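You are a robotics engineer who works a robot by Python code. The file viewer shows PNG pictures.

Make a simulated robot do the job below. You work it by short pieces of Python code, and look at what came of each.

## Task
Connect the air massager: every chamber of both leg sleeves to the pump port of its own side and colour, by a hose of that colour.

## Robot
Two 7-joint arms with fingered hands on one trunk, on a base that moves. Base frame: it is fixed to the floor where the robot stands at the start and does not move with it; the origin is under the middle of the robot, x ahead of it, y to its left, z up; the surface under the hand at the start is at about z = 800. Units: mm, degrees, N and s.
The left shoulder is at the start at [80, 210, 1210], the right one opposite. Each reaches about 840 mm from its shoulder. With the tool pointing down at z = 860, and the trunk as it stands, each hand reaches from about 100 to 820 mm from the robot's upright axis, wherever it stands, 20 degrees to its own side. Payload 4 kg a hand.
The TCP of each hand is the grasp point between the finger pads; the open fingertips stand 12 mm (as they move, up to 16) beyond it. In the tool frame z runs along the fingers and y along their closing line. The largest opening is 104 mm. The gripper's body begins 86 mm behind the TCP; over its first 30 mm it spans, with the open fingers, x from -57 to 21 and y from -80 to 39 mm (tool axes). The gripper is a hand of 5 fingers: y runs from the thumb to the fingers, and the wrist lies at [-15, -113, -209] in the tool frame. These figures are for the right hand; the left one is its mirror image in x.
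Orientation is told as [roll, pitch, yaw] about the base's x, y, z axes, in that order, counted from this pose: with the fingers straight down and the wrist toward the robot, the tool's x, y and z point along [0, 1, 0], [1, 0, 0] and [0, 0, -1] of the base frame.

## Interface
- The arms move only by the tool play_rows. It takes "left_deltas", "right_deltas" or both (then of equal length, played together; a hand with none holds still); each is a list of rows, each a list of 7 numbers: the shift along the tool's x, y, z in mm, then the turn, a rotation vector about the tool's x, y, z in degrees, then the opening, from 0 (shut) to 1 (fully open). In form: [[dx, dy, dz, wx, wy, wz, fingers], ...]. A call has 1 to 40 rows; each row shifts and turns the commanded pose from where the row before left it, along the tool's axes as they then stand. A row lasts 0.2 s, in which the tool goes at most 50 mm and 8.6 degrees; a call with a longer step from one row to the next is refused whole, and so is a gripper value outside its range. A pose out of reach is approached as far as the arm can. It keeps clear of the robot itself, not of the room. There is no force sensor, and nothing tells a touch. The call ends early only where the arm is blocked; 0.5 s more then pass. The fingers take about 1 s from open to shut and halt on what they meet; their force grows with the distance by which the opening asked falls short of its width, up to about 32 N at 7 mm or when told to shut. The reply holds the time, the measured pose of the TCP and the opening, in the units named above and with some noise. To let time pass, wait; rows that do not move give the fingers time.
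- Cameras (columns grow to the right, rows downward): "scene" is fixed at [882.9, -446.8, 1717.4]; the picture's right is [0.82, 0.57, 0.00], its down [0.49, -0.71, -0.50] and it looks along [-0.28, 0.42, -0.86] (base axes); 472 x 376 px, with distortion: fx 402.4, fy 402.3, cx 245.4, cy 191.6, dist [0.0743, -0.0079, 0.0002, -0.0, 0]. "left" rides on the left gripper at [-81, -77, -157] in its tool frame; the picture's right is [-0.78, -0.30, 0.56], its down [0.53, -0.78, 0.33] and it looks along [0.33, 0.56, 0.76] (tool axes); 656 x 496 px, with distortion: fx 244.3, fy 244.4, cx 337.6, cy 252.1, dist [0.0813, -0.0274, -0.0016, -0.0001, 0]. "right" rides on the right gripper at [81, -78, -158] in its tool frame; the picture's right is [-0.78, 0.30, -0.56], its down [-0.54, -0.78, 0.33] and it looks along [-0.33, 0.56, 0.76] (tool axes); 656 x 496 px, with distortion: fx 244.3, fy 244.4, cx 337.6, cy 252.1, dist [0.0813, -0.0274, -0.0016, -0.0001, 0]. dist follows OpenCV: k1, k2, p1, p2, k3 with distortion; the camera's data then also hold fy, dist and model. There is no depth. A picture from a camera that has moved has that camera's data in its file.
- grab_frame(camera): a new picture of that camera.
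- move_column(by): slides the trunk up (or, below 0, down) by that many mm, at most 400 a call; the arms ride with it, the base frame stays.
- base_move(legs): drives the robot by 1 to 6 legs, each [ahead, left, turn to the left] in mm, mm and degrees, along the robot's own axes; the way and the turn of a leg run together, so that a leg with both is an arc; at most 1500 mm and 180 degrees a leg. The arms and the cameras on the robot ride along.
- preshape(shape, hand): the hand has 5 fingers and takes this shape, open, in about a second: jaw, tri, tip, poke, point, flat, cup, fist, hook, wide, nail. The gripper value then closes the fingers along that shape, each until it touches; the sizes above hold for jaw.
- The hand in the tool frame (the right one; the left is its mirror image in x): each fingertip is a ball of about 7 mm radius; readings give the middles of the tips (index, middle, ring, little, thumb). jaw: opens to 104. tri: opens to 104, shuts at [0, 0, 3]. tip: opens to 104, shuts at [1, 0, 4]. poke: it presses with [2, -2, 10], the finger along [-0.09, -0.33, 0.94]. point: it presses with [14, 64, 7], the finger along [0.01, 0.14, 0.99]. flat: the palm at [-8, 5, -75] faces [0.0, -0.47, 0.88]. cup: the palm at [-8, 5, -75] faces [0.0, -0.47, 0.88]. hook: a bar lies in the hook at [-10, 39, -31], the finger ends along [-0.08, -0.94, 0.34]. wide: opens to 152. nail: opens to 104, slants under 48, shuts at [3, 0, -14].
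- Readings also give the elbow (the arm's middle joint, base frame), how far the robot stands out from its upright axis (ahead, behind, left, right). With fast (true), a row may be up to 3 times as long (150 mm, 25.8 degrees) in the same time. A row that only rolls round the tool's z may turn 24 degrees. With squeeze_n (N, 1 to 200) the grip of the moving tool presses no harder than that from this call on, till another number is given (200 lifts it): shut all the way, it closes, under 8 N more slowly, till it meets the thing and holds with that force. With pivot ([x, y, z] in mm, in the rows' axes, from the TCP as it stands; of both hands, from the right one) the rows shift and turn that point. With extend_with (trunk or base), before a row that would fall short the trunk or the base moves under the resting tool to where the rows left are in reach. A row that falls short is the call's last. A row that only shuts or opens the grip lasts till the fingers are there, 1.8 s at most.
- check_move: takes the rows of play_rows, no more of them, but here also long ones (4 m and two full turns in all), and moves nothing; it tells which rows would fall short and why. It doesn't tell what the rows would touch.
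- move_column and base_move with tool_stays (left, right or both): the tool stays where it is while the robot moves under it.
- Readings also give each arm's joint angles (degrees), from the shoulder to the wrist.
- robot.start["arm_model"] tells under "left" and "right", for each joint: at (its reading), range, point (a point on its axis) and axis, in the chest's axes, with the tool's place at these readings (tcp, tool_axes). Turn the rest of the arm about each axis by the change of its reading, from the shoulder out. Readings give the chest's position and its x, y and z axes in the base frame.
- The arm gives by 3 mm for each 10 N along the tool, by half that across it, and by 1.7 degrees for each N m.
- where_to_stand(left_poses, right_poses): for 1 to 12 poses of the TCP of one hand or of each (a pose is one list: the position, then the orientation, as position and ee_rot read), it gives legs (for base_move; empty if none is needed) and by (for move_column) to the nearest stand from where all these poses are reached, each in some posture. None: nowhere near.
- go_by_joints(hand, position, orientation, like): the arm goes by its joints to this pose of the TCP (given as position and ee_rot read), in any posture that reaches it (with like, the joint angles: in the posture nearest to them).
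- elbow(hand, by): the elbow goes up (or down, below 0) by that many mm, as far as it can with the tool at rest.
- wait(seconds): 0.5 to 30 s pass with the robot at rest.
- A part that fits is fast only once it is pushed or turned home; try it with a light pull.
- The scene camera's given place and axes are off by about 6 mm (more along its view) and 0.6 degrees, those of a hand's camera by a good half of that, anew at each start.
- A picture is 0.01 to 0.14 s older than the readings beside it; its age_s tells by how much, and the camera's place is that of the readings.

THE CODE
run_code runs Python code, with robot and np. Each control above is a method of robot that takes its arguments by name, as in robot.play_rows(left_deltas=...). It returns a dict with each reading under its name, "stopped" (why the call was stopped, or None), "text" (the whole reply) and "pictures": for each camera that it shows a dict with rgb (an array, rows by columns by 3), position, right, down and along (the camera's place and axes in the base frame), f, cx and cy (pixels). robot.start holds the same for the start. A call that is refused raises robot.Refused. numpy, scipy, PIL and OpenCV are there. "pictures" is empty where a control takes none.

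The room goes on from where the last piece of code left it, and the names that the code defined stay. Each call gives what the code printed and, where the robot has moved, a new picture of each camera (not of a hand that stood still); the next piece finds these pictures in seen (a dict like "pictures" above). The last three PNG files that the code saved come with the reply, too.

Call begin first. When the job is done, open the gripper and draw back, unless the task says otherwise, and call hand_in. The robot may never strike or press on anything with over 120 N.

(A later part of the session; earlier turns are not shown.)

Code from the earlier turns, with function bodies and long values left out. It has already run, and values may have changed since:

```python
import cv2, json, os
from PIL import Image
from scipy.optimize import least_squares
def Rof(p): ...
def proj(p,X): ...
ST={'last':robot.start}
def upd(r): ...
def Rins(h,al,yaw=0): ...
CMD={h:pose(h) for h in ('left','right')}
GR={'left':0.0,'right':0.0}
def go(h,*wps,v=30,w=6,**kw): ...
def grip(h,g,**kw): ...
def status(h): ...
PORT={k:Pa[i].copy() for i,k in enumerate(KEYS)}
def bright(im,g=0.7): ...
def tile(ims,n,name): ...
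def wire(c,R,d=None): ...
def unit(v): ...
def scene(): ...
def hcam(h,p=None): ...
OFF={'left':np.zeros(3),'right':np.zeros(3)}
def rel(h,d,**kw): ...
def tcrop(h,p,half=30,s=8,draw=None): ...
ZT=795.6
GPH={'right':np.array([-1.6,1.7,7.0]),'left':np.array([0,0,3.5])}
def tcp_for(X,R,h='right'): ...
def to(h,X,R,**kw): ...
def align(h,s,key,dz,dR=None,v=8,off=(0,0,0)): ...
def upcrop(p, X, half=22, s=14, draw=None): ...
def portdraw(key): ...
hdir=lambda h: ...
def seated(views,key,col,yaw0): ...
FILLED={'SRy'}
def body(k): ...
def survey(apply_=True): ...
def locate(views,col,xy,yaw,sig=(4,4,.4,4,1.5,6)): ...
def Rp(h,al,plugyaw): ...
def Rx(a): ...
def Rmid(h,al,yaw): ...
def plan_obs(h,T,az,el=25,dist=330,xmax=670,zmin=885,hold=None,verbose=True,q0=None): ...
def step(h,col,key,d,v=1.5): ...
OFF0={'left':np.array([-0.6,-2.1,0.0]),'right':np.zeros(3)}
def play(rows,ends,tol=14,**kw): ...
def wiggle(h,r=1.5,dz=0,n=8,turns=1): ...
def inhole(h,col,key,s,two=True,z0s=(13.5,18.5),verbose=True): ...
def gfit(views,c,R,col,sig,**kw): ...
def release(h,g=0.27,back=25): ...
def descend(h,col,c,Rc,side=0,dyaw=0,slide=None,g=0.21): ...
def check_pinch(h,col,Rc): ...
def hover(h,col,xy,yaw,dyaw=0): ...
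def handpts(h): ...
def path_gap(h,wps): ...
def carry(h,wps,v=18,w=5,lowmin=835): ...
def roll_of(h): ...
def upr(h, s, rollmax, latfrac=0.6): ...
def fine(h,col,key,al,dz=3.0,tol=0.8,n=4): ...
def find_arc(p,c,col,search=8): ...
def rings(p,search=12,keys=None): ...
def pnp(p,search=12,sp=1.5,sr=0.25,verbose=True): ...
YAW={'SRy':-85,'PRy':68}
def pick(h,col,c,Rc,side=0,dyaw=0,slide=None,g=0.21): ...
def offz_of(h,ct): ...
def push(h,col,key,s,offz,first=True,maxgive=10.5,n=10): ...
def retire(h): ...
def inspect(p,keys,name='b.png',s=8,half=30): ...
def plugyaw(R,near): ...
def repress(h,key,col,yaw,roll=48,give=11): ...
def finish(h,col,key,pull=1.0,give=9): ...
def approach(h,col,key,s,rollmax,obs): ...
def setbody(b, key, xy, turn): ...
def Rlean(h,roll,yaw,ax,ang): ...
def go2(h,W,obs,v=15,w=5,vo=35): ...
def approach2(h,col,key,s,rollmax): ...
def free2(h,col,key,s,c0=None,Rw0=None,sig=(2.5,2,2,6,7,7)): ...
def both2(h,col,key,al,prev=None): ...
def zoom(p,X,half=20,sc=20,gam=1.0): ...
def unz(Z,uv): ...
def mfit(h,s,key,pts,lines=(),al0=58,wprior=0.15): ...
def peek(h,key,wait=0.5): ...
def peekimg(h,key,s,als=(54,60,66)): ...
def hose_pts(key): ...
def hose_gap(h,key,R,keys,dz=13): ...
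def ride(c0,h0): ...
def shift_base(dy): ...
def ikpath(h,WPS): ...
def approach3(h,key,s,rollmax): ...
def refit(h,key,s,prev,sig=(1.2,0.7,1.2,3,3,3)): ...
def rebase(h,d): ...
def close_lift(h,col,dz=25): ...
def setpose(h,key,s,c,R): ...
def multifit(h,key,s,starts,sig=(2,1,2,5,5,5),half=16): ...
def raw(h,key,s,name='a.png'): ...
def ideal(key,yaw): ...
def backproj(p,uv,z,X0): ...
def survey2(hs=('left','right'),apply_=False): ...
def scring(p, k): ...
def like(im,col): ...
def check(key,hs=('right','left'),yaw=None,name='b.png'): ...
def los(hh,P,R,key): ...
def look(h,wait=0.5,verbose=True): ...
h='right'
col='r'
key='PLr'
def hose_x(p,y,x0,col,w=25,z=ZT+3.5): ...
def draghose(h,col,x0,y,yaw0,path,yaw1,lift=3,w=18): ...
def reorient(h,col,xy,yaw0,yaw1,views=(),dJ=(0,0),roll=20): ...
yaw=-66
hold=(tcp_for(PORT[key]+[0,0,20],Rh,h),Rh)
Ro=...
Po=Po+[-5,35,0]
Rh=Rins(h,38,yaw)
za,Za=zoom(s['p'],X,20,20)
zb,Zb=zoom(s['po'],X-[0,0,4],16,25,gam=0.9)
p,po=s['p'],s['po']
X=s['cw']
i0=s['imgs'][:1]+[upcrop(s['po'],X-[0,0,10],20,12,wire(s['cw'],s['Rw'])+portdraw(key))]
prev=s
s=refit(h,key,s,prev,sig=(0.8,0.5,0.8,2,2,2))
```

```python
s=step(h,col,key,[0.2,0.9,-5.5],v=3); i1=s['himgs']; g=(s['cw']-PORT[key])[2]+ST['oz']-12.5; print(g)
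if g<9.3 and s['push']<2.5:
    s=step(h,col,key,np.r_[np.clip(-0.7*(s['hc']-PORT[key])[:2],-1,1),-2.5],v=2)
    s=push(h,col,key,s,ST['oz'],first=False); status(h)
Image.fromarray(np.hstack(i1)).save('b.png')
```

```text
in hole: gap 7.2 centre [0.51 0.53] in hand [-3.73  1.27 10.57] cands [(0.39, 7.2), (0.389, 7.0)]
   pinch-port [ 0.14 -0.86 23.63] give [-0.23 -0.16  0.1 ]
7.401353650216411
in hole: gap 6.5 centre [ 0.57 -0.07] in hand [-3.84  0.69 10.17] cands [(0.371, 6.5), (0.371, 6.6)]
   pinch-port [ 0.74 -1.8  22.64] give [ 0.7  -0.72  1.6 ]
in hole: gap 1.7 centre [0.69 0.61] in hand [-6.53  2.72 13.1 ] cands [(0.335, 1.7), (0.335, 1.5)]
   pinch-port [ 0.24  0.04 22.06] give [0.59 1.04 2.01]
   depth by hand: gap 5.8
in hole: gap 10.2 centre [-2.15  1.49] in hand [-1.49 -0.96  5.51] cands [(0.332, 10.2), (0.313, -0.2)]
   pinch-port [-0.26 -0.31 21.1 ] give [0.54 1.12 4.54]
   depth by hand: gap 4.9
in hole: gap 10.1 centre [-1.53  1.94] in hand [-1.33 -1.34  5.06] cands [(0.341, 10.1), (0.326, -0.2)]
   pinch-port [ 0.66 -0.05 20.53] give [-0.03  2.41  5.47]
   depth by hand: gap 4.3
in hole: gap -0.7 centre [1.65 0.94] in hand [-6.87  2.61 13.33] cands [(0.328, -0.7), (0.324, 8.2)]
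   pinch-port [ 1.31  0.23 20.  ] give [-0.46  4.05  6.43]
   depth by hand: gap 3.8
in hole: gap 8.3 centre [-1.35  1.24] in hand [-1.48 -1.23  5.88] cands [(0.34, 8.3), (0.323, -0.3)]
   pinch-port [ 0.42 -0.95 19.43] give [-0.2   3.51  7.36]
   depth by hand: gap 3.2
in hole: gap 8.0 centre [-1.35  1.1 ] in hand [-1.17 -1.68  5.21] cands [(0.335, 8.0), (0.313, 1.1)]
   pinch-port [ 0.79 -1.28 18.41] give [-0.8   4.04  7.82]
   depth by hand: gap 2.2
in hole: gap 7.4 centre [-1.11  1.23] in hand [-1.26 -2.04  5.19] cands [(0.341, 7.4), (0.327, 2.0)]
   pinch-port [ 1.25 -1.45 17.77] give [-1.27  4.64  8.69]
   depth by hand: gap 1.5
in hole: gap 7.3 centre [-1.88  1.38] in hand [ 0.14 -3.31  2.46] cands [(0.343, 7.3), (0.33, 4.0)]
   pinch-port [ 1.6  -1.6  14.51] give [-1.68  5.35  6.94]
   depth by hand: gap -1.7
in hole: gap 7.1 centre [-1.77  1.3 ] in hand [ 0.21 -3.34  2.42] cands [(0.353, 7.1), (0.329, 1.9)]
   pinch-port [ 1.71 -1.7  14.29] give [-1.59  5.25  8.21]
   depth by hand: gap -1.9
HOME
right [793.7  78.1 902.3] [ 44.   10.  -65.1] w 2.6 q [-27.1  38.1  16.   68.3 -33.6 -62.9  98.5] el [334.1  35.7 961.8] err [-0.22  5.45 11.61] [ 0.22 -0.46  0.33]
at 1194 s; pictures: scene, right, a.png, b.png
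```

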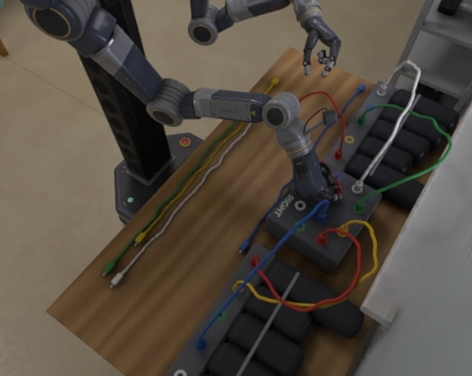

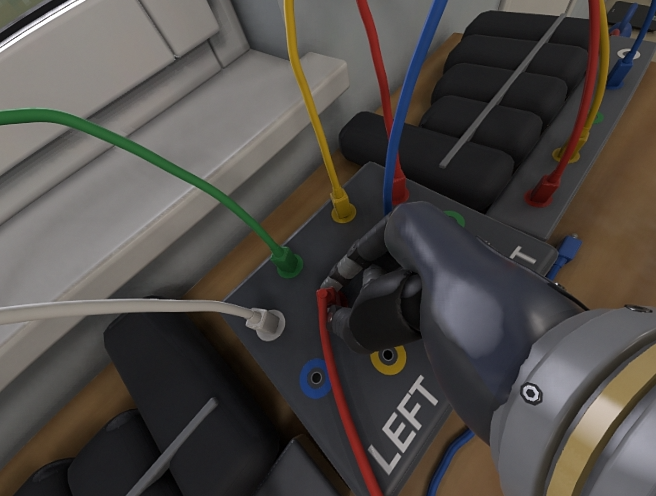

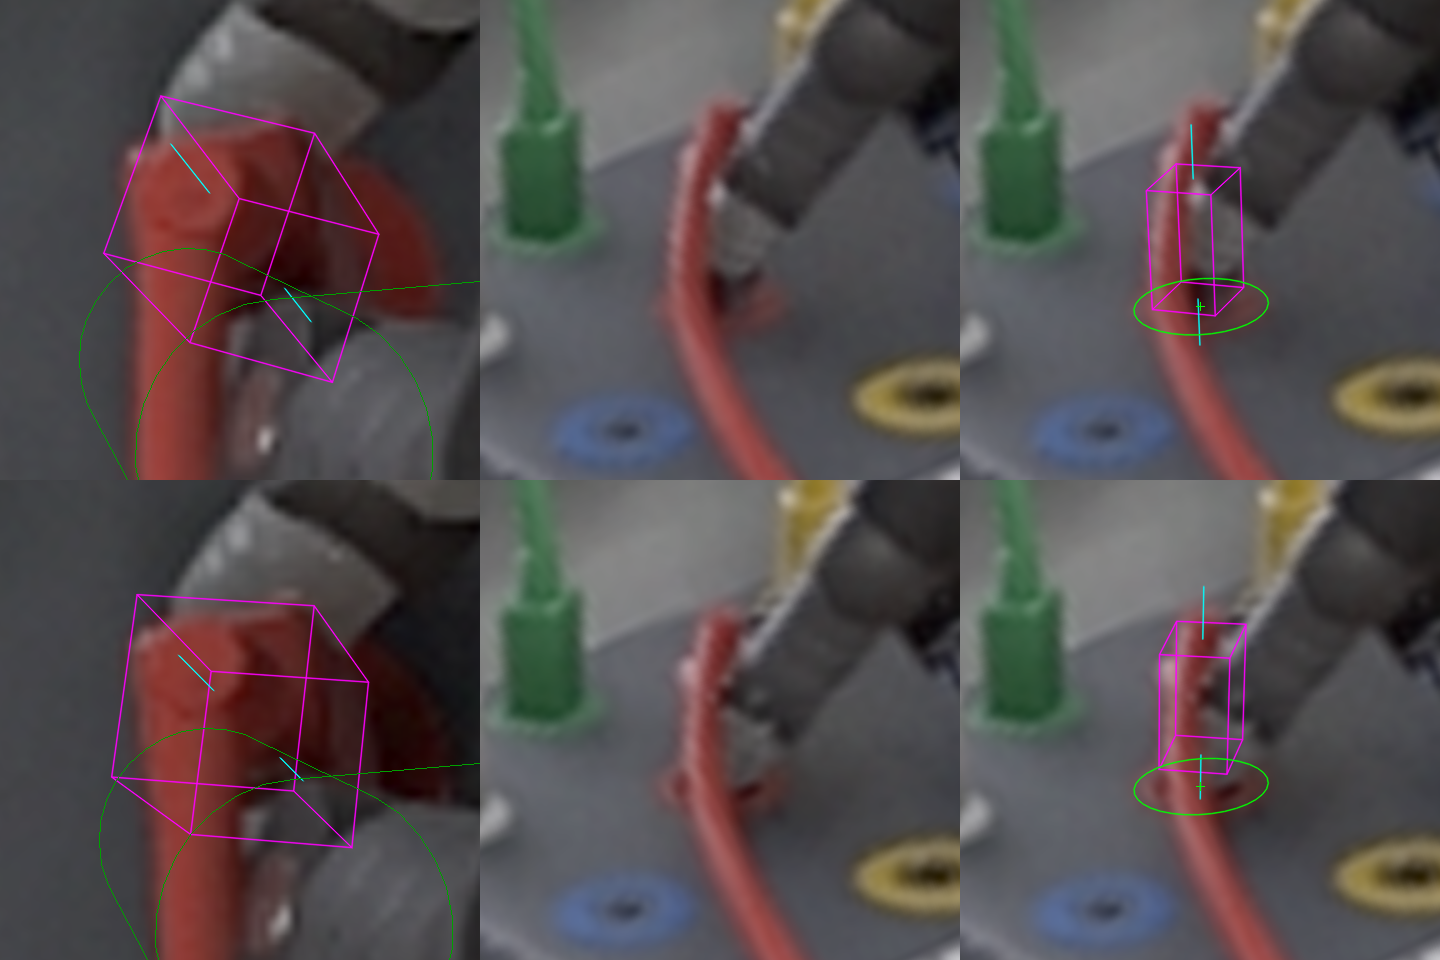

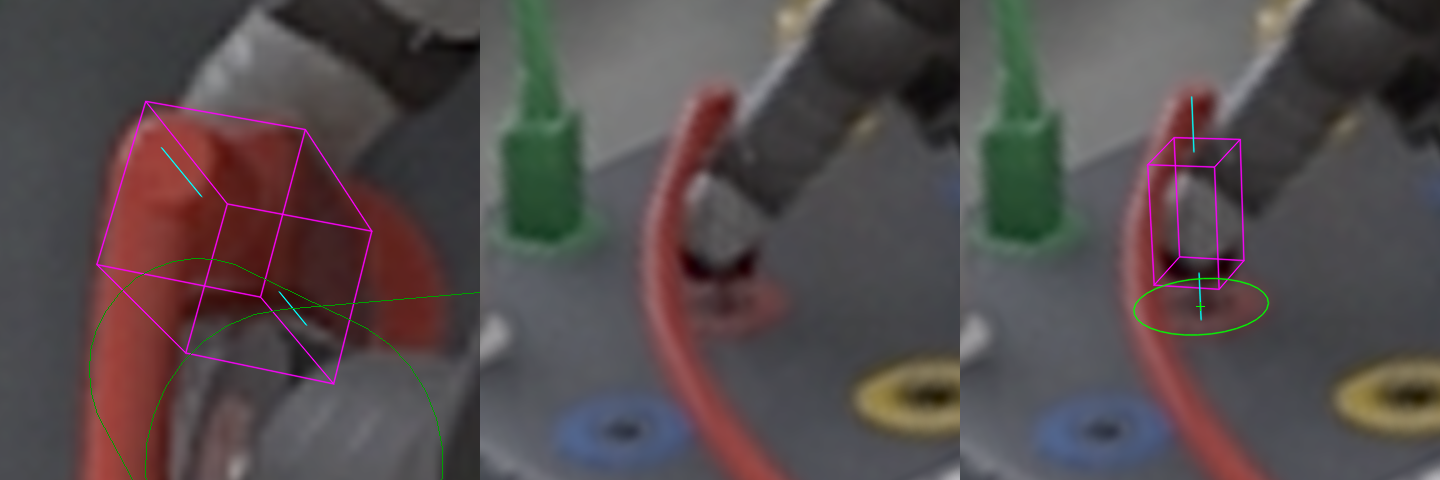

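```python
rel(h,[-1.2,4.0,1.0],v=2); s=peek(h,key); gv=s['P']-CMD[h][0]-OFF0[h]
rel(h,[0,0,gv[2]-1.5],v=3); YAW[key]=np.degrees(np.arctan2(s['Rt'][1,1],s['Rt'][0,1])); release(h); FILLED.add(key); status(h)
p=look(h); c_,R_=seated([p],key,col,[YAW[key]-25,YAW[key],YAW[key]+25]); YAW[key]=np.degrees(np.arctan2(R_[1,1],R_[0,1])); print(YAW[key]); check(key); survey2()
```

```text
pinch-port [ 1.66 -1.41 14.28] give [-0.44  1.55  7.2 ] index [2.1, 7.5, 4.5] thumb [-7.0, -11.6, 1.8] e [ 44.15   9.85 -65.22]
right [737.1  36.4 956.5] [ 43.4   9.9 -65.5] w 29.2 q [-27.4  32.2  17.1  90.4 -29.2 -76.7  88.4] el [311.6  25.4 948.7] err [ 1.82 -0.24  0.1 ] [-0.12  0.03  0.03]
pnp right PLy SRg PLw~ PLg~ PLr~ PLb~ PRy~ PRr~ PRb~ SLr~ SRy~ shift [ 1.27 -0.46 -0.33] rot [ 0.13  0.   -0.04] rms 0.13
right true tcp [737.04  36.86 956.68] [ 43.49   9.75 -65.49] off [1.76 0.22 0.29]
PLr gap 0.4 centre [-0.   -0.02] axis [-0.01 -0.   -1.  ] score 0.33
-46.235909083202394
left ['PRw', 'PLw', 'PLb', 'PLy'] SLr~(0.3,0.2)
right ['PLy', 'PLw', 'PLg', 'PLr', 'PLb', 'PRy', 'PRr', 'PRb'] SLr~(0.1,0.6) SRy~(0.3,0.5) SRg~(-0.0,0.7)
at 1201 s; pictures: scene, right, b.png
```

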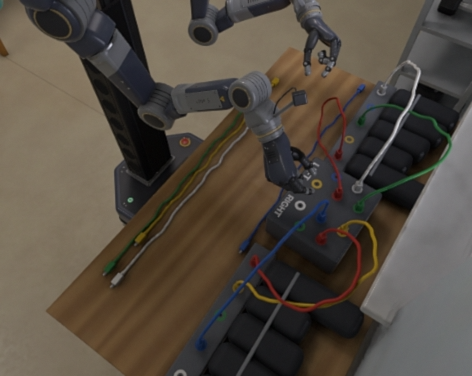

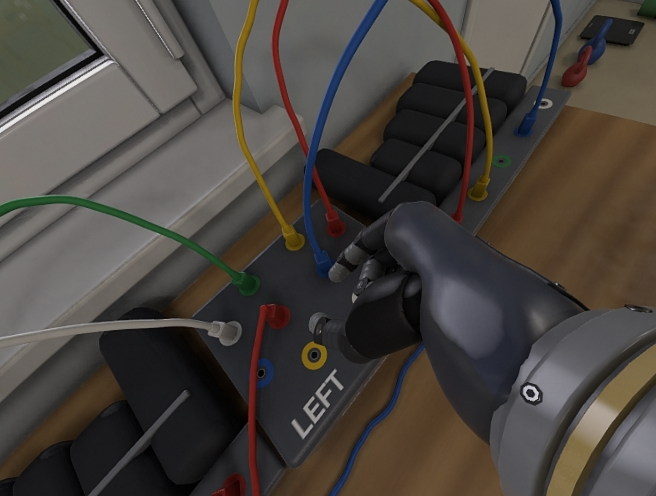

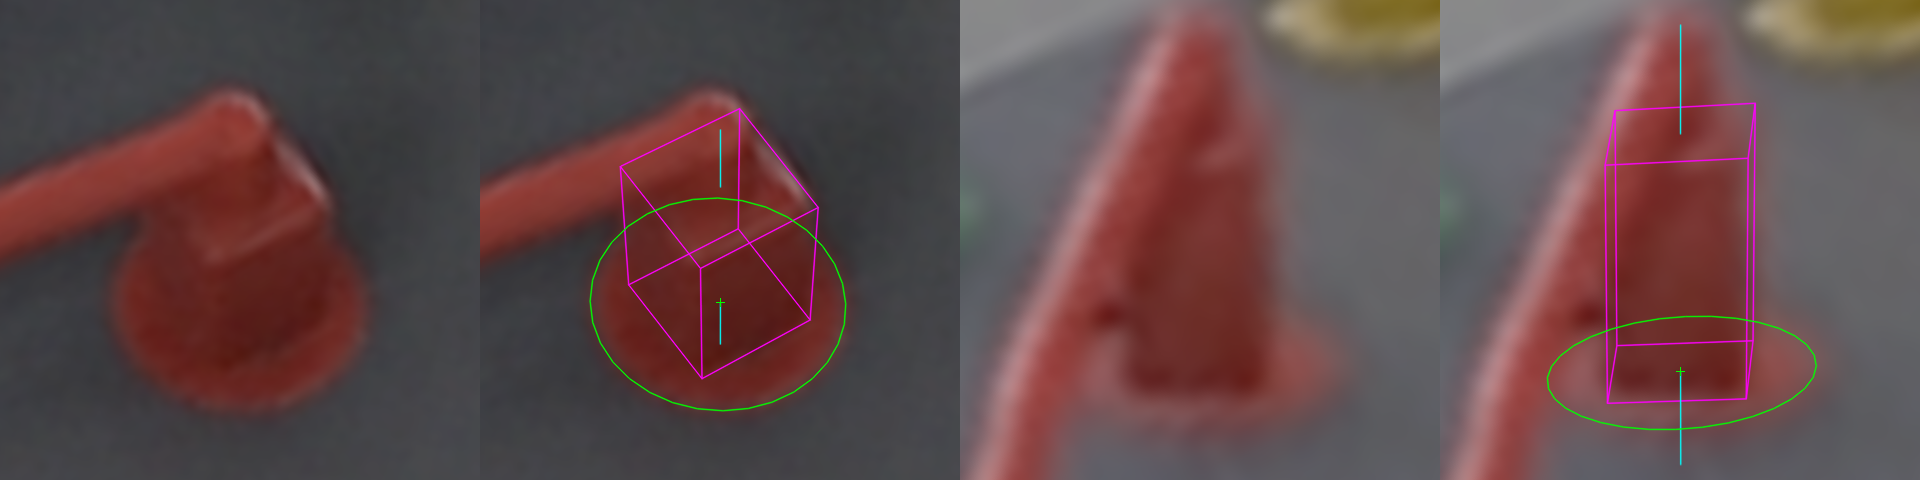

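```python
go('right',([660,10,1010],Rins('right',42,-45)),([560,-90,1020],Rins('right',45,-8)),v=30,w=7); status('right')
pr=look('right'); pl=look('left',wait=0); ps=scene()
Image.fromarray(np.hstack([bright(pl['rgb']),bright(pr['rgb'])])).save('a.png')
Image.fromarray(cv2.resize(bright(ps['rgb'][50:260,230:460]),None,fx=4,fy=4,interpolation=cv2.INTER_CUBIC)).save('b.png')
```

```text
right [ 559.8  -90.3 1021.6] [45.3 -0.1 -7.8] w 29.2 q [  10.8   27.9   32.9  111.8   43.5 -113.     7.4] el [309.  -62.4 936.6] err [-0.2 -0.3  1.6] [ 0.28 -0.14  0.2 ]
pnp right PLy PRg PRw SRw PLr~ PLb~ PRy~ PRr~ PRb~ SRb~ shift [ 0.56 -1.23 -0.82] rot [ 0.17 -0.12 -0.01] rms 0.09
right true tcp [ 560.23  -90.74 1020.11] [45.15 -0.23 -7.71] off [ 0.23 -0.74  0.11]
pnp left PRw PLw~ PLb~ PLy~ SLr~ shift [-0.32  1.22 -0.1 ] rot [-0.08 -0.12  0.02] rms 0.09
left true tcp [584.88 326.6  970.24] [-53.56 -15.98   6.32] off [-0.3  -2.41  0.29]
at 1204 s; pictures: scene, right, a.png, b.png
```

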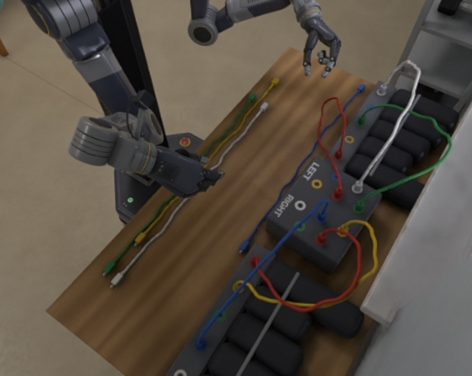

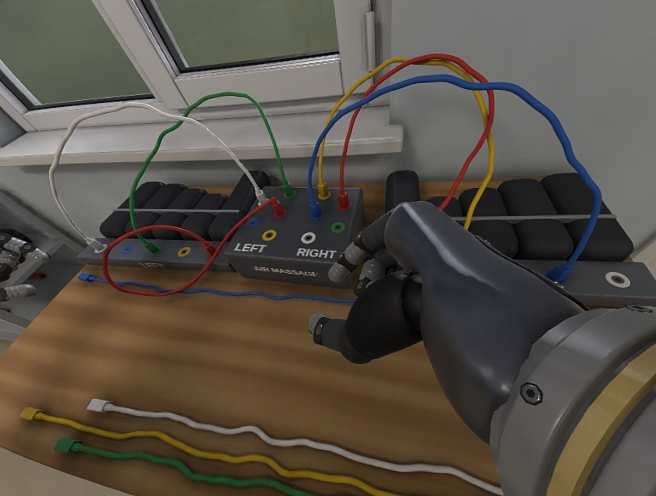

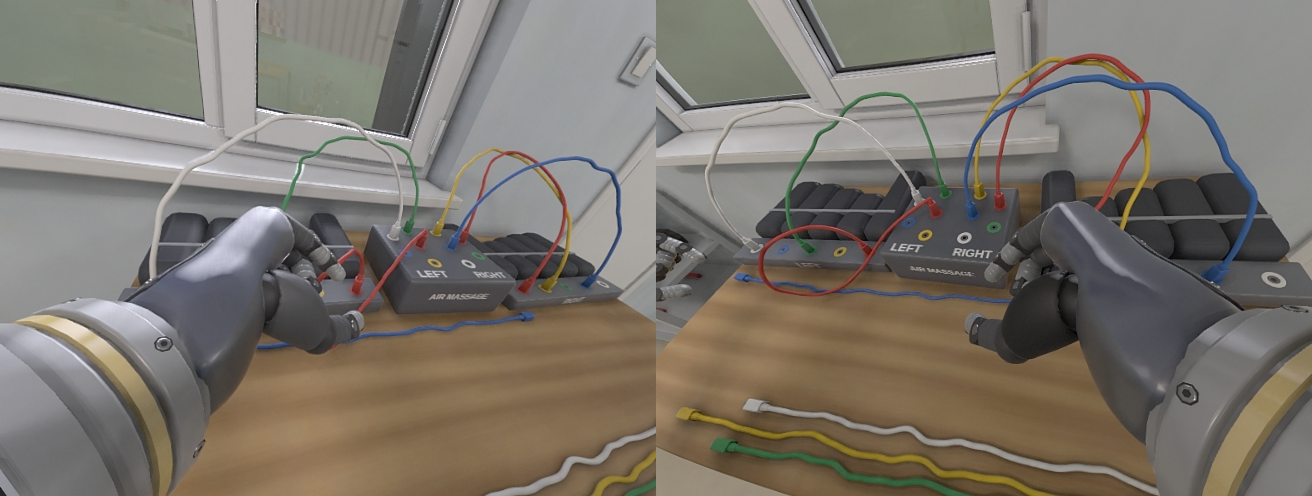

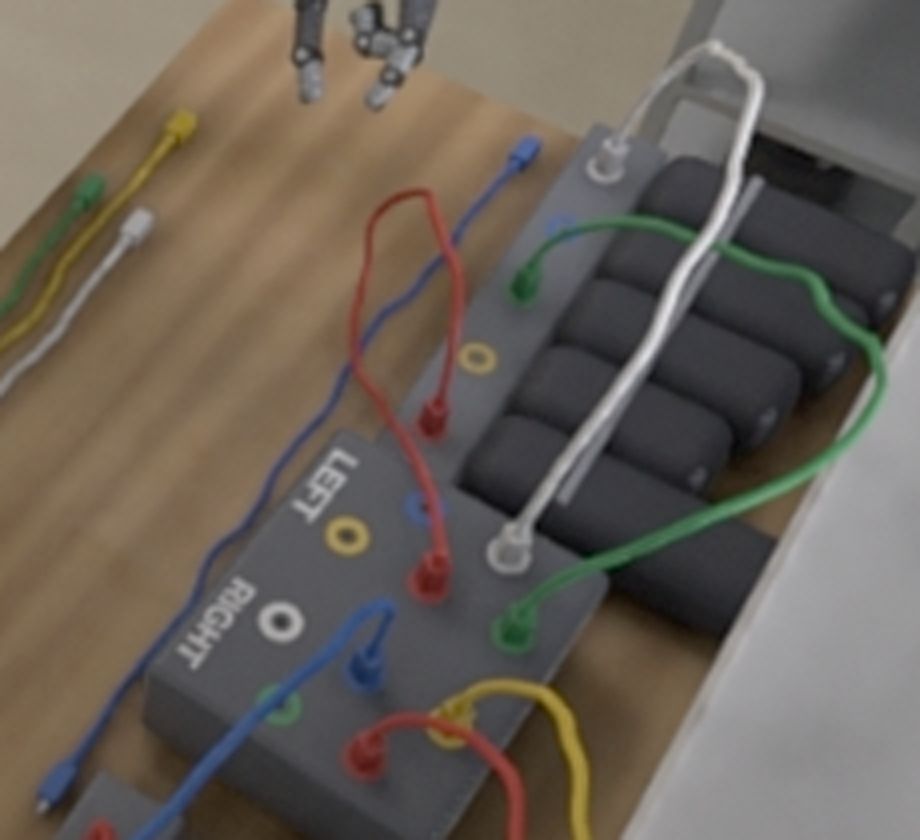

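```python
from scipy.ndimage import distance_transform_edt, map_coordinates
from scipy.interpolate import splprep, splev
def ray(p,uv):
    R=Rof(p); o=least_squares(lambda x:proj(p,p['position']+R@np.r_[x,1.]*500)-uv,[(uv[0]-p['cx'])/p['f'],(uv[1]-p['cy'])/p['f']]); return unit(R@np.r_[o.x,1.])
def dens(pts,n):
    pts=np.array(pts,float); tck,u=splprep(pts.T,s=0,k=3); return np.array(splev(np.linspace(0,1,n),tck)).T
def tri(pa,A,pb,B,n=25):
    A=dens(A,n); B=dens(B,400); ts=np.arange(150,1300,2.); cost=[]; XX=[]
    for uv in A:
        X=pa['position']+ts[:,None]*ray(pa,uv); d=np.linalg.norm(proj(pb,X)[:,None]-B[None],axis=2).min(1); cost.append(np.minimum(d,8)**2+50*(X[:,2]<ZT)); XX.append(X)
    D=cost[0]; bk=[]
    for c_ in cost[1:]:
        M=D[None]+0.004*(ts[:,None]-ts[None])**2; bk.append(M.argmin(1)); D=M.min(1)+c_
    j=[D.argmin()]
    for b in bk[::-1]: j.append(b[j[-1]])
    return np.array([XX[i][k] for i,k in enumerate(j[::-1])])
A=[(275,200),(255,212),(232,230),(215,255),(200,276),(180,291),(150,294),(120,288),(106,272),(107,248),(125,234),(155,227),(185,231),(207,243)]
B=np.array([(438,552),(430,490),(400,430),(365,375),(356,320),(368,260),(378,212),(425,192),(445,235),(460,290),(455,345),(440,400)])/4+[230-0.375,50-0.375]
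L=tri(pr,A,ps,B); print(L.round()); print(np.linalg.norm(np.diff(L,axis=0),axis=1).sum())
```

```text
[[795.  78. 912.]
 [785. 102. 903.]
 [772. 125. 896.]
 [756. 145. 889.]
 [741. 165. 877.]
 [727. 186. 858.]
 [713. 209. 835.]
 [696. 230. 817.]
 [678. 250. 804.]
 [660. 271. 798.]
 [647. 288. 804.]
 [639. 306. 815.]
 [632. 321. 828.]
 [627. 328. 848.]
 [628. 329. 873.]
 [638. 328. 896.]
 [654. 322. 916.]
 [670. 309. 929.]
 [684. 290. 934.]
 [696. 275. 933.]
 [710. 265. 924.]
 [721. 254. 913.]
 [729. 241. 899.]
 [733. 229. 880.]
 [735. 221. 855.]]
606.9487386601147
at 1204 s; pictures: none, as the robot has not moved
```

```python
go('left',([520,520,1040],Rins('left',35,10)),v=30)
h='right'; col='r'; Rg=Rins(h,42,-25); G=np.array([627.5,328.5,860]); hh=unit(Rg[:,2]*[1,1,0]); GR[h]=0.3
W=[(tcp_for([560,150,980],Rg,h),Rg),(tcp_for(G-60*hh+[0,0,25],Rg,h),Rg)]; print(path_gap(h,W),ikpath(h,[(G,Rg)])); go(h,*W,v=25)
pr=look(h); pl=look('left',wait=0)
dr=[((0,255,255),L),((0,255,0),[G])]
tile([upcrop(q,G,80,3,dr) for q in (pr,pl)]+[upcrop(scene(),G,40,6,dr)],3,'a.png')
```

```text
[627.5 328.5 860. ] [-47.  24.   1.  78. -29. -56.  92.] 0.0 59.1
(224, 922) True
pnp right PLy PRg PRw SLy SLb PLw~ PLg~ PLr~ PLb~ PRy~ PRb~ SLr~ SLg~ SLw~ shift [ 0.6  -0.98 -0.56] rot [ 0.03  0.01 -0.01] rms 0.11
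right true tcp [600.2  272.67 892.61] [ 42.07  -0.32 -24.92] off [1.07 1.   1.34]
pnp left PRw SLy SLb SLw~ shift [ 0.72 -0.18 -0.07] rot [ 0.05 -0.18  0.  ] rms 0.04
left true tcp [ 518.66  519.92 1041.2 ] [-35.35  -0.36  10.17] off [-1.34 -0.08  1.2 ]
at 1211 s; pictures: scene, right, left, a.png
```

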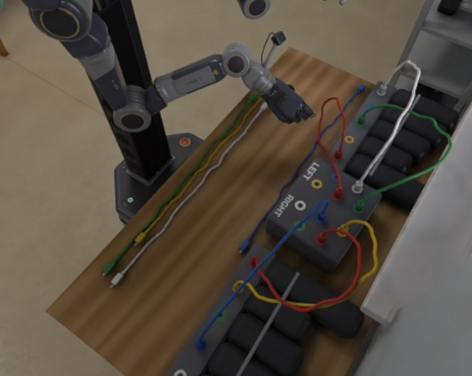

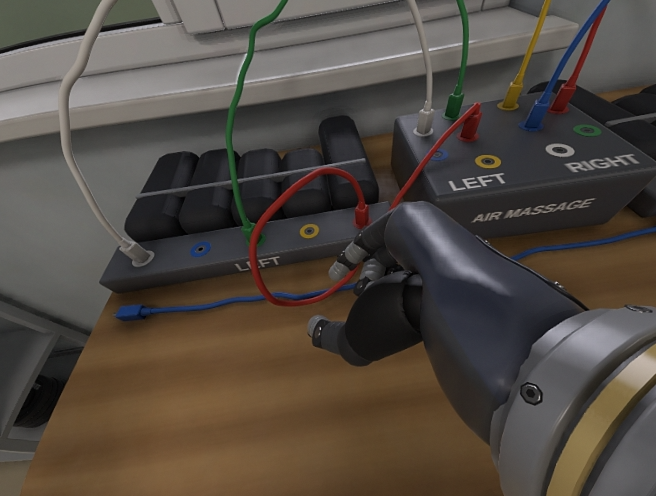

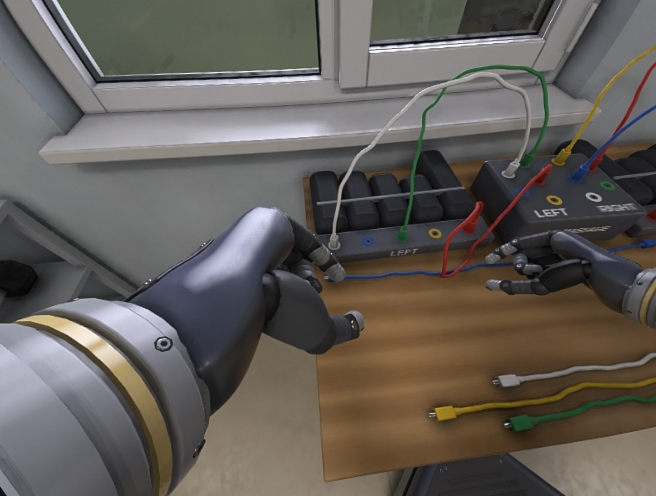

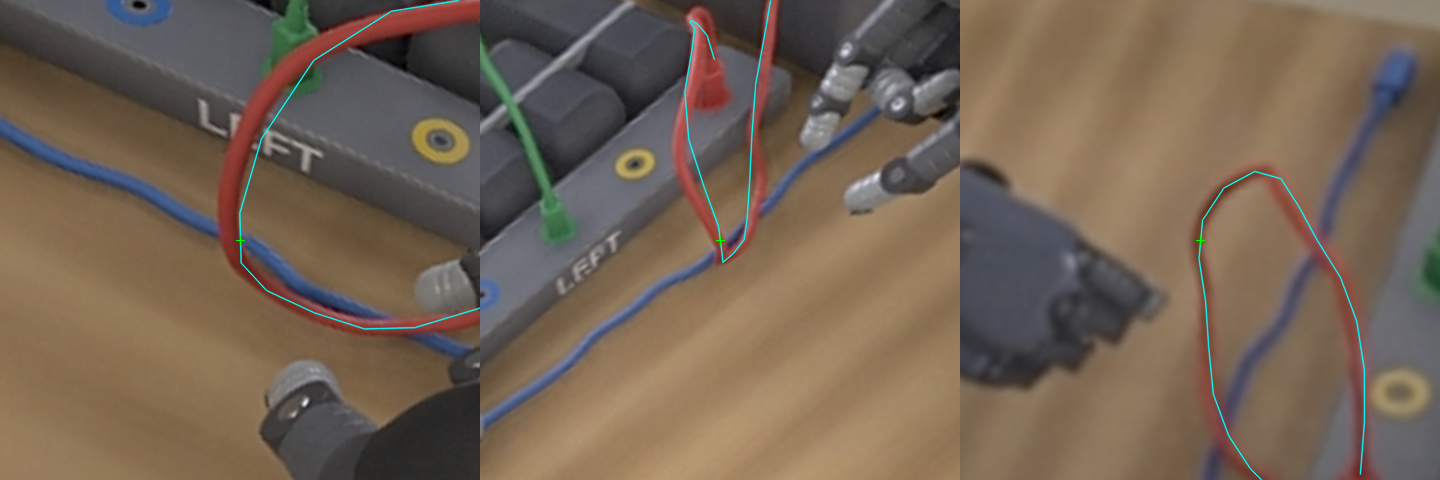

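```python
G=np.array([625.5,331,860]); to(h,G-20*hh+[0,0,3],Rg,v=12); to(h,G,Rg,v=8); i0=tcrop(h,hcam(h),40,6)
grip(h,0,squeeze_n=5); upd(robot.wait(seconds=1.0)); i1=tcrop(h,hcam(h),40,6); status(h)
R1=Rins(h,32,-10)
carry(h,[((590,290,885),Rins(h,40,-18)),((560,215,935),R1)],v=12); tile([i0,i1,tcrop(h,hcam(h),40,6)],3,'a.png')
Image.fromarray(bright(hcam('left')['rgb'])).save('b.png')
```

```text
right [622.  327.5 866.6] [ 41.9  -0.2 -24.9] w 0.3 q [-44.3  23.6  -3.4  79.2 -28.6 -57.1  93.2] el [262.6  19.5 927.7] err [ 0.59 -0.05  1.66] [-0.18 -0.14  0.1 ]
path gap, low 167 895
right [557.7 212.4 942.8] [32.1  0.  -9.9] w 0.3 q [-32.9  14.8  -0.7 112.8  -6.2 -80.4  53. ] el [236.3 -16.2 911.9] err [-0.22 -0.58  1.02] [ 0.1  -0.02  0.1 ]
at 1219 s; pictures: scene, right, a.png, b.png
```

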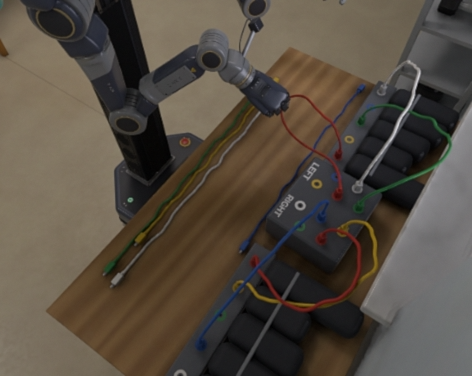

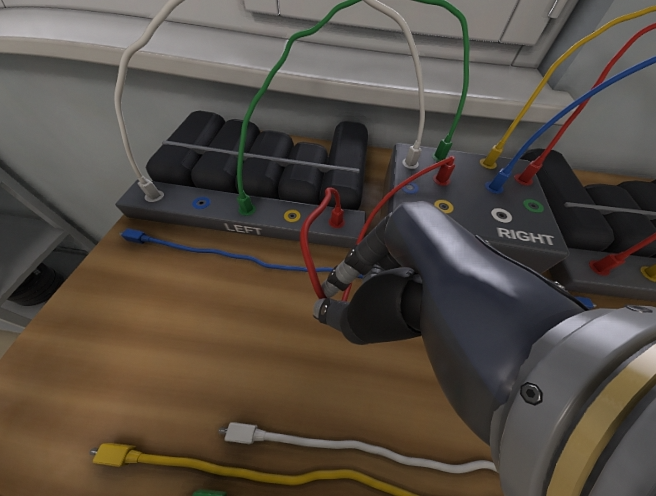

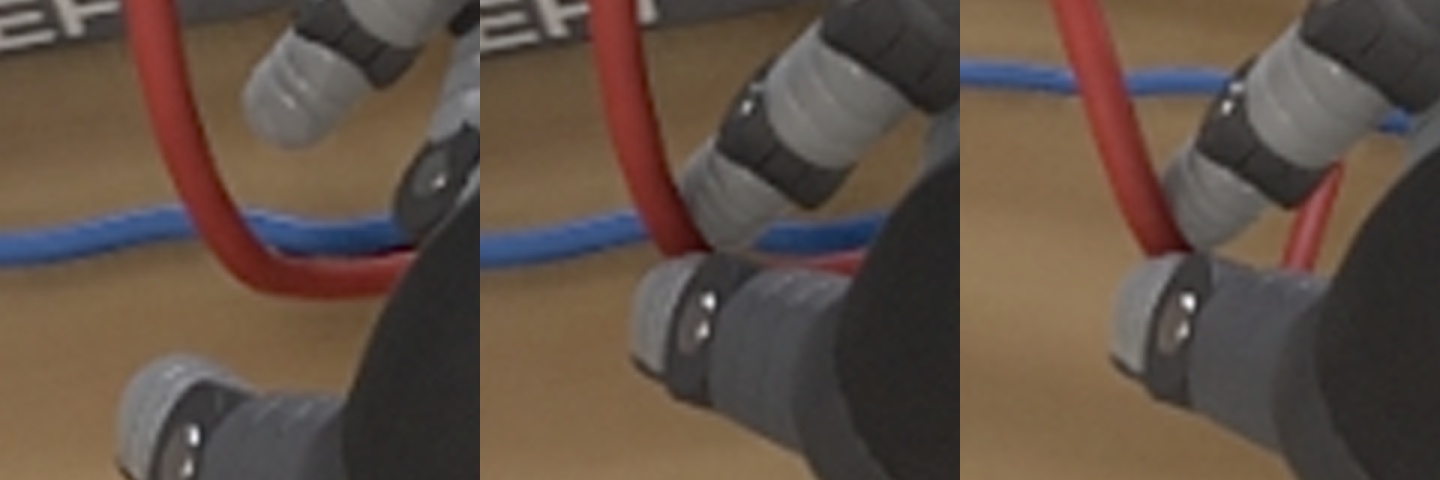

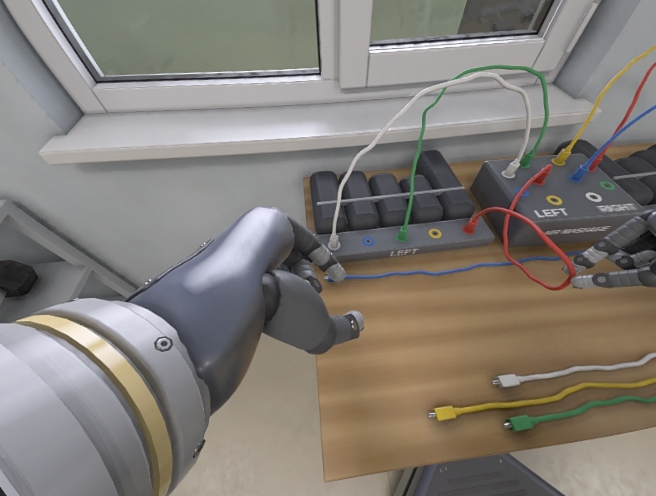

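```python
import inspect as _insp
print(status() if 'status' in globals() else None)
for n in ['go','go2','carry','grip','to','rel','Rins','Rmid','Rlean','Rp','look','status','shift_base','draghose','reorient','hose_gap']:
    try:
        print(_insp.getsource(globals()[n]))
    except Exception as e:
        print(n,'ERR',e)
print(PORT)
```

```text
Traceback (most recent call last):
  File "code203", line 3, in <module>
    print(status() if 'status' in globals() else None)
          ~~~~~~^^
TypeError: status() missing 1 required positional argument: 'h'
at 1219 s; pictures: none, as the robot has not moved
```

```python
status('right'); status('left')
from PIL import Image
ps=robot.grab_frame(camera='scene')['pictures']['scene']
Image.fromarray(ps['rgb']).resize((1416,1128),Image.LANCZOS).save('a.png')
Image.fromarray(hcam('right')['rgb']).resize((1312,992),Image.LANCZOS).save('b.png')
Image.fromarray(hcam('left')['rgb']).resize((1312,992),Image.LANCZOS).save('c.png')
```

```text
right [557.7 212.4 942.8] [32.1  0.  -9.9] w 0.3 q [-32.9  14.8  -0.7 112.8  -6.2 -80.4  53. ] el [236.3 -16.2 911.9] err [-0.22 -0.58  1.02] [ 0.1  -0.02  0.1 ]
left [ 519.   518.8 1041.3] [-35.4  -0.3  10.1] w 28.0 q [  58.5   35.4   -7.3  107.3   59.7 -112.8    9.7] el [266.1 507.7 954.8] err [-1.  -1.2  1.3] [-0.34 -0.37  0.1 ]
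at 1219 s; pictures: a.png, b.png, c.png
```

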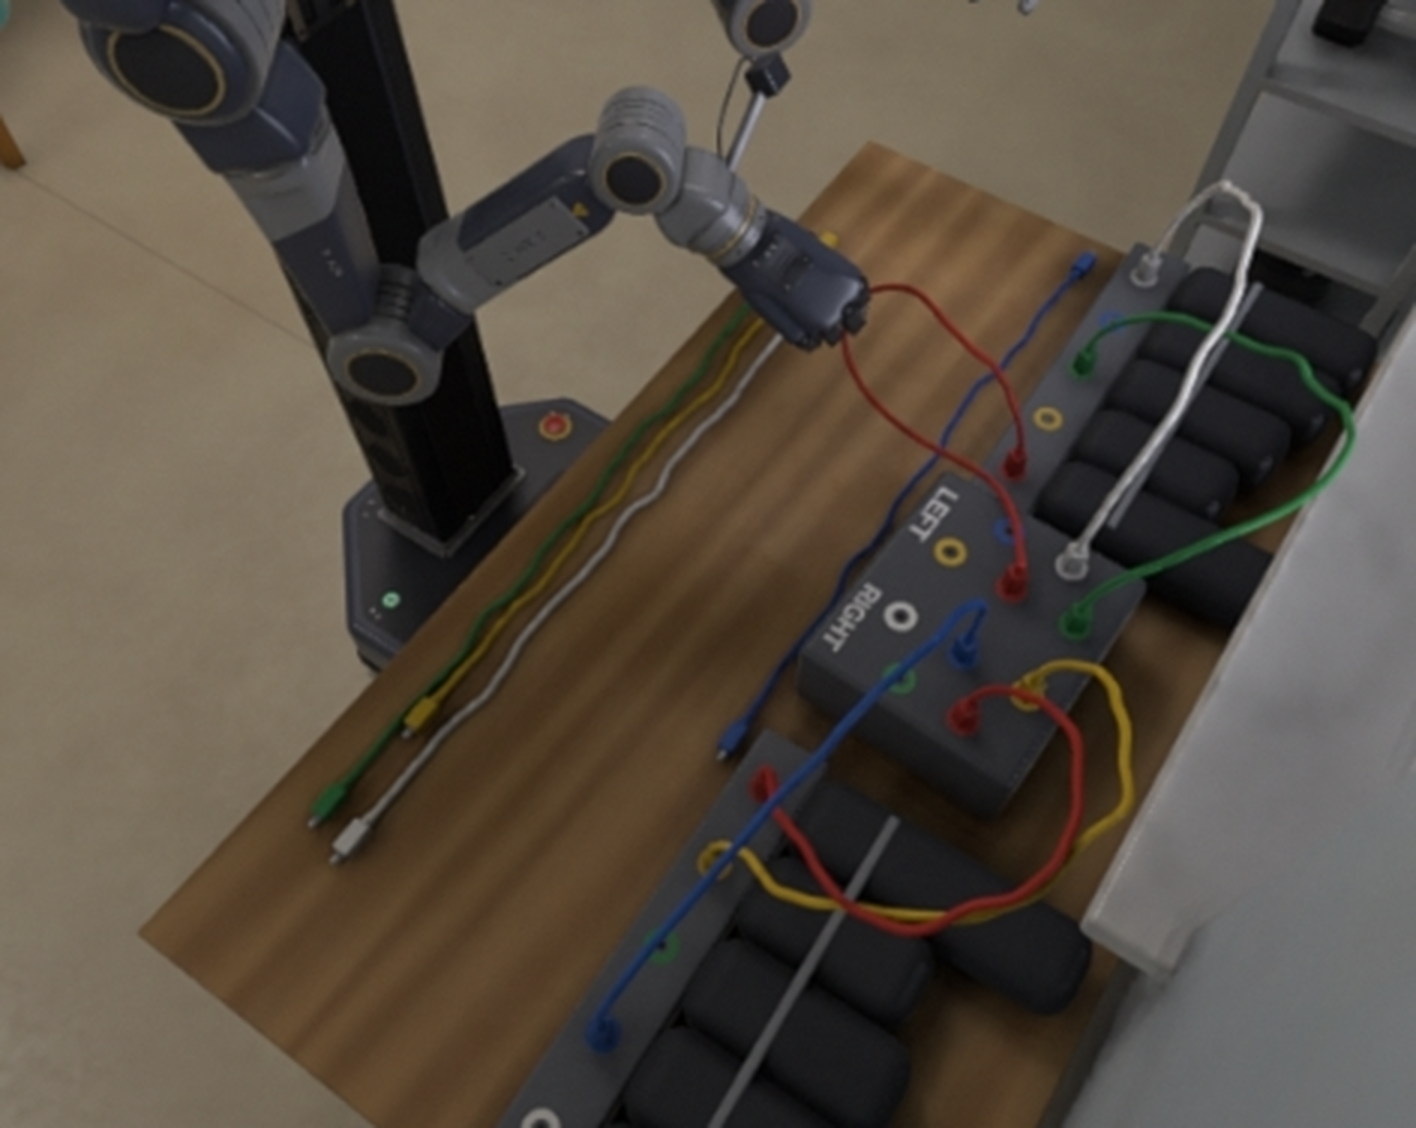

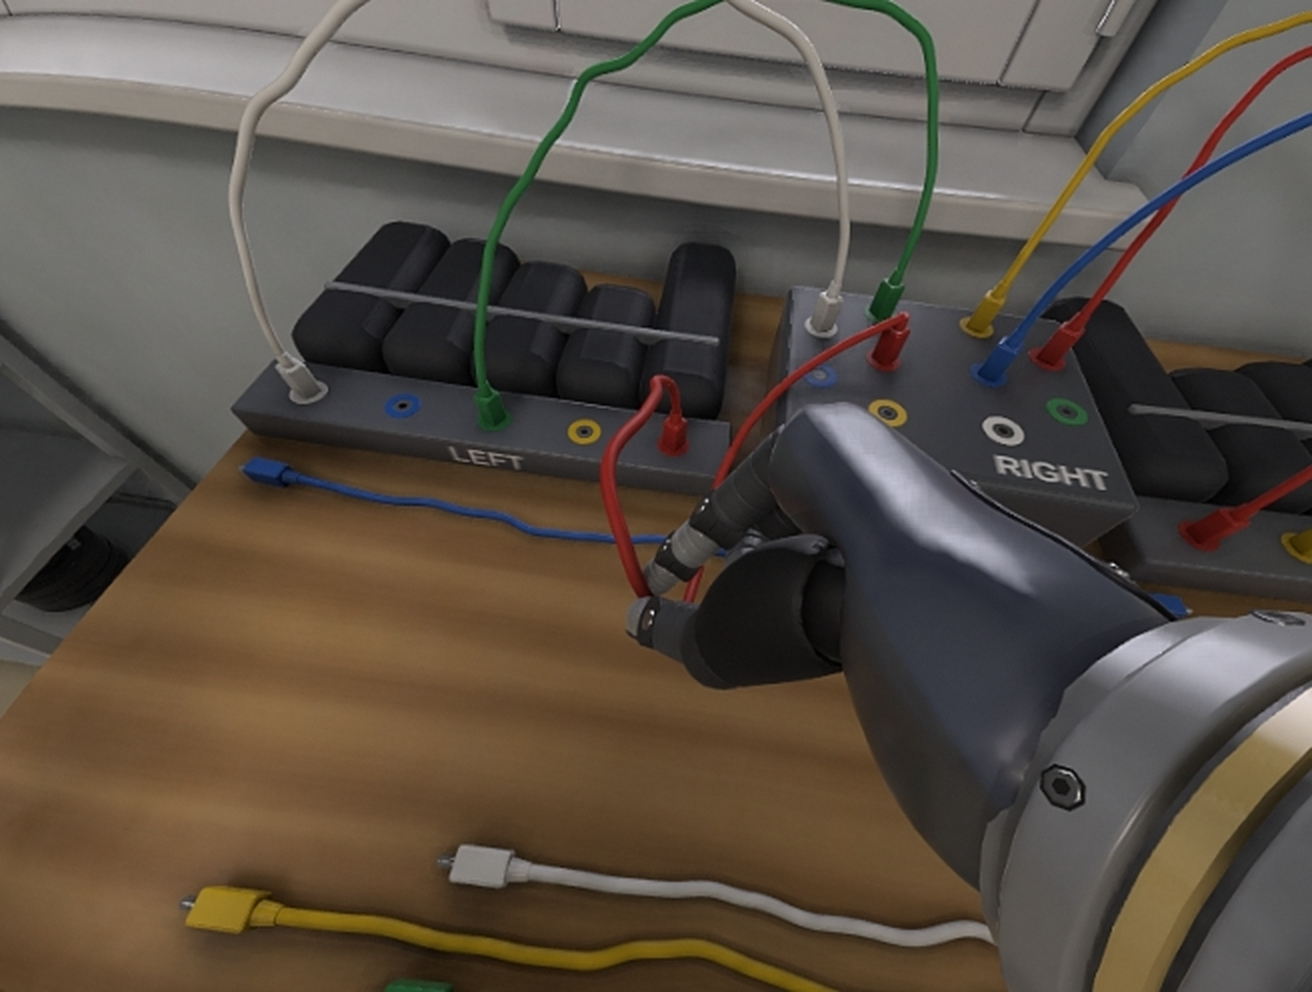

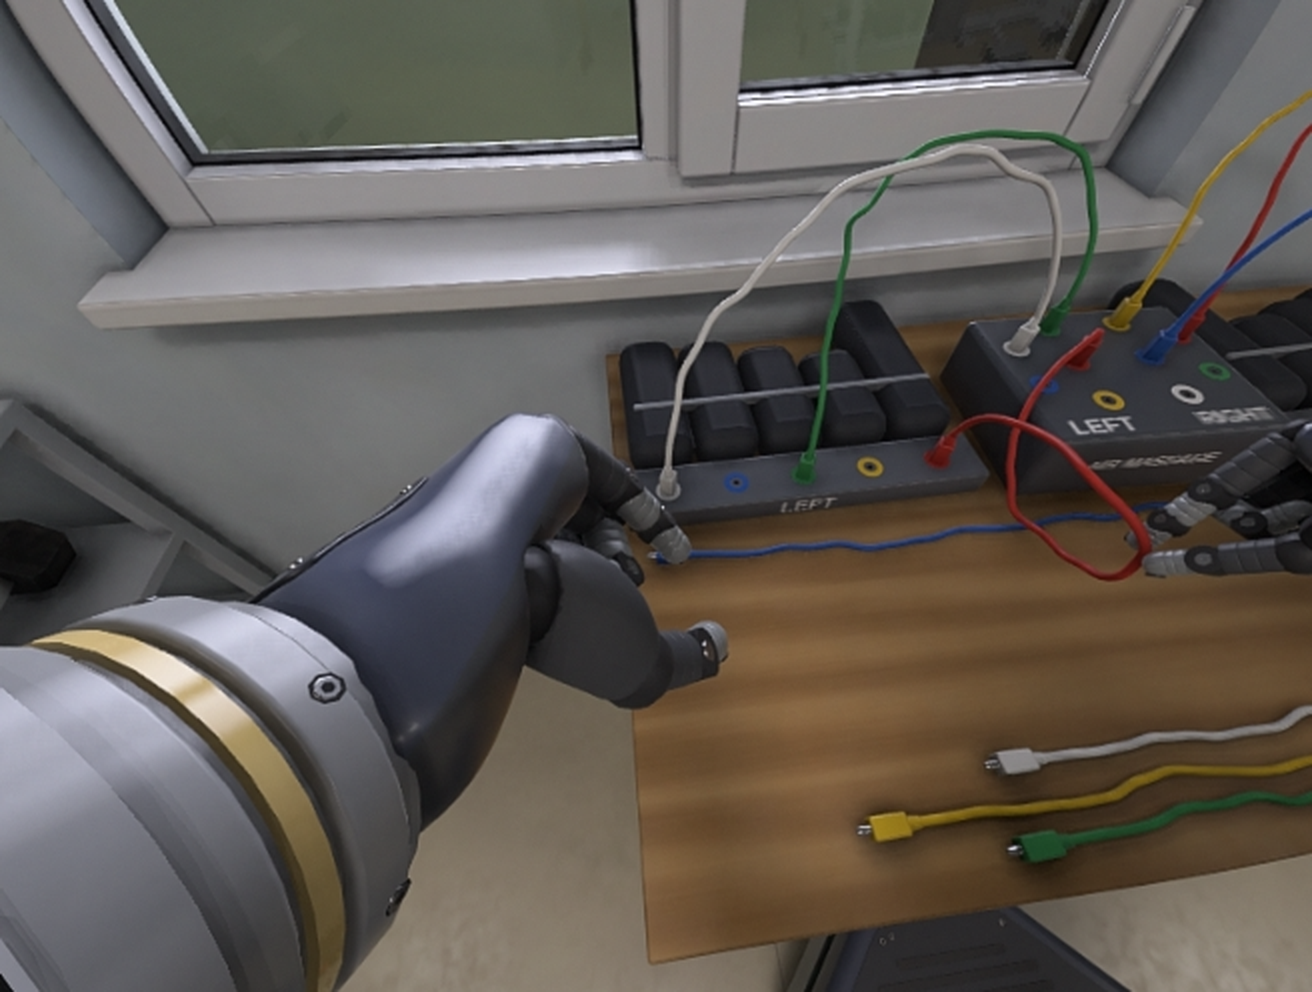

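```python
def snap(h=None,sc=True):
    ims=[]
    if sc:
        ps=robot.grab_frame(camera='scene')['pictures']['scene']
        Image.fromarray(ps['rgb']).resize((1416,1128),Image.LANCZOS).save('a.png')
    Image.fromarray(hcam('right')['rgb']).resize((1312,992),Image.LANCZOS).save('b.png')
    Image.fromarray(hcam('left')['rgb']).resize((1312,992),Image.LANCZOS).save('c.png')
h='right'
Rr_=Rins(h,32,-10)
carry(h,[([595,200,1000],Rr_),([650,185,1050],Rins(h,28,-5)),([720,175,1075],Rins(h,25,0))],v=14)
upd(robot.wait(seconds=0.5))
snap()
```

```text
path gap, low 270 984
right [ 719.   172.9 1084.8] [24.8 -0.4  0. ] w 0.3 q [-19.2  57.9   5.4  79.9   5.3 -94.7  25.6] el [ 417.7   33.9 1035.7] err [ 0.7  -0.59  2.78] [-0.2 -0.4 -0. ]
at 1224 s; pictures: scene, right, a.png, b.png, c.png
```

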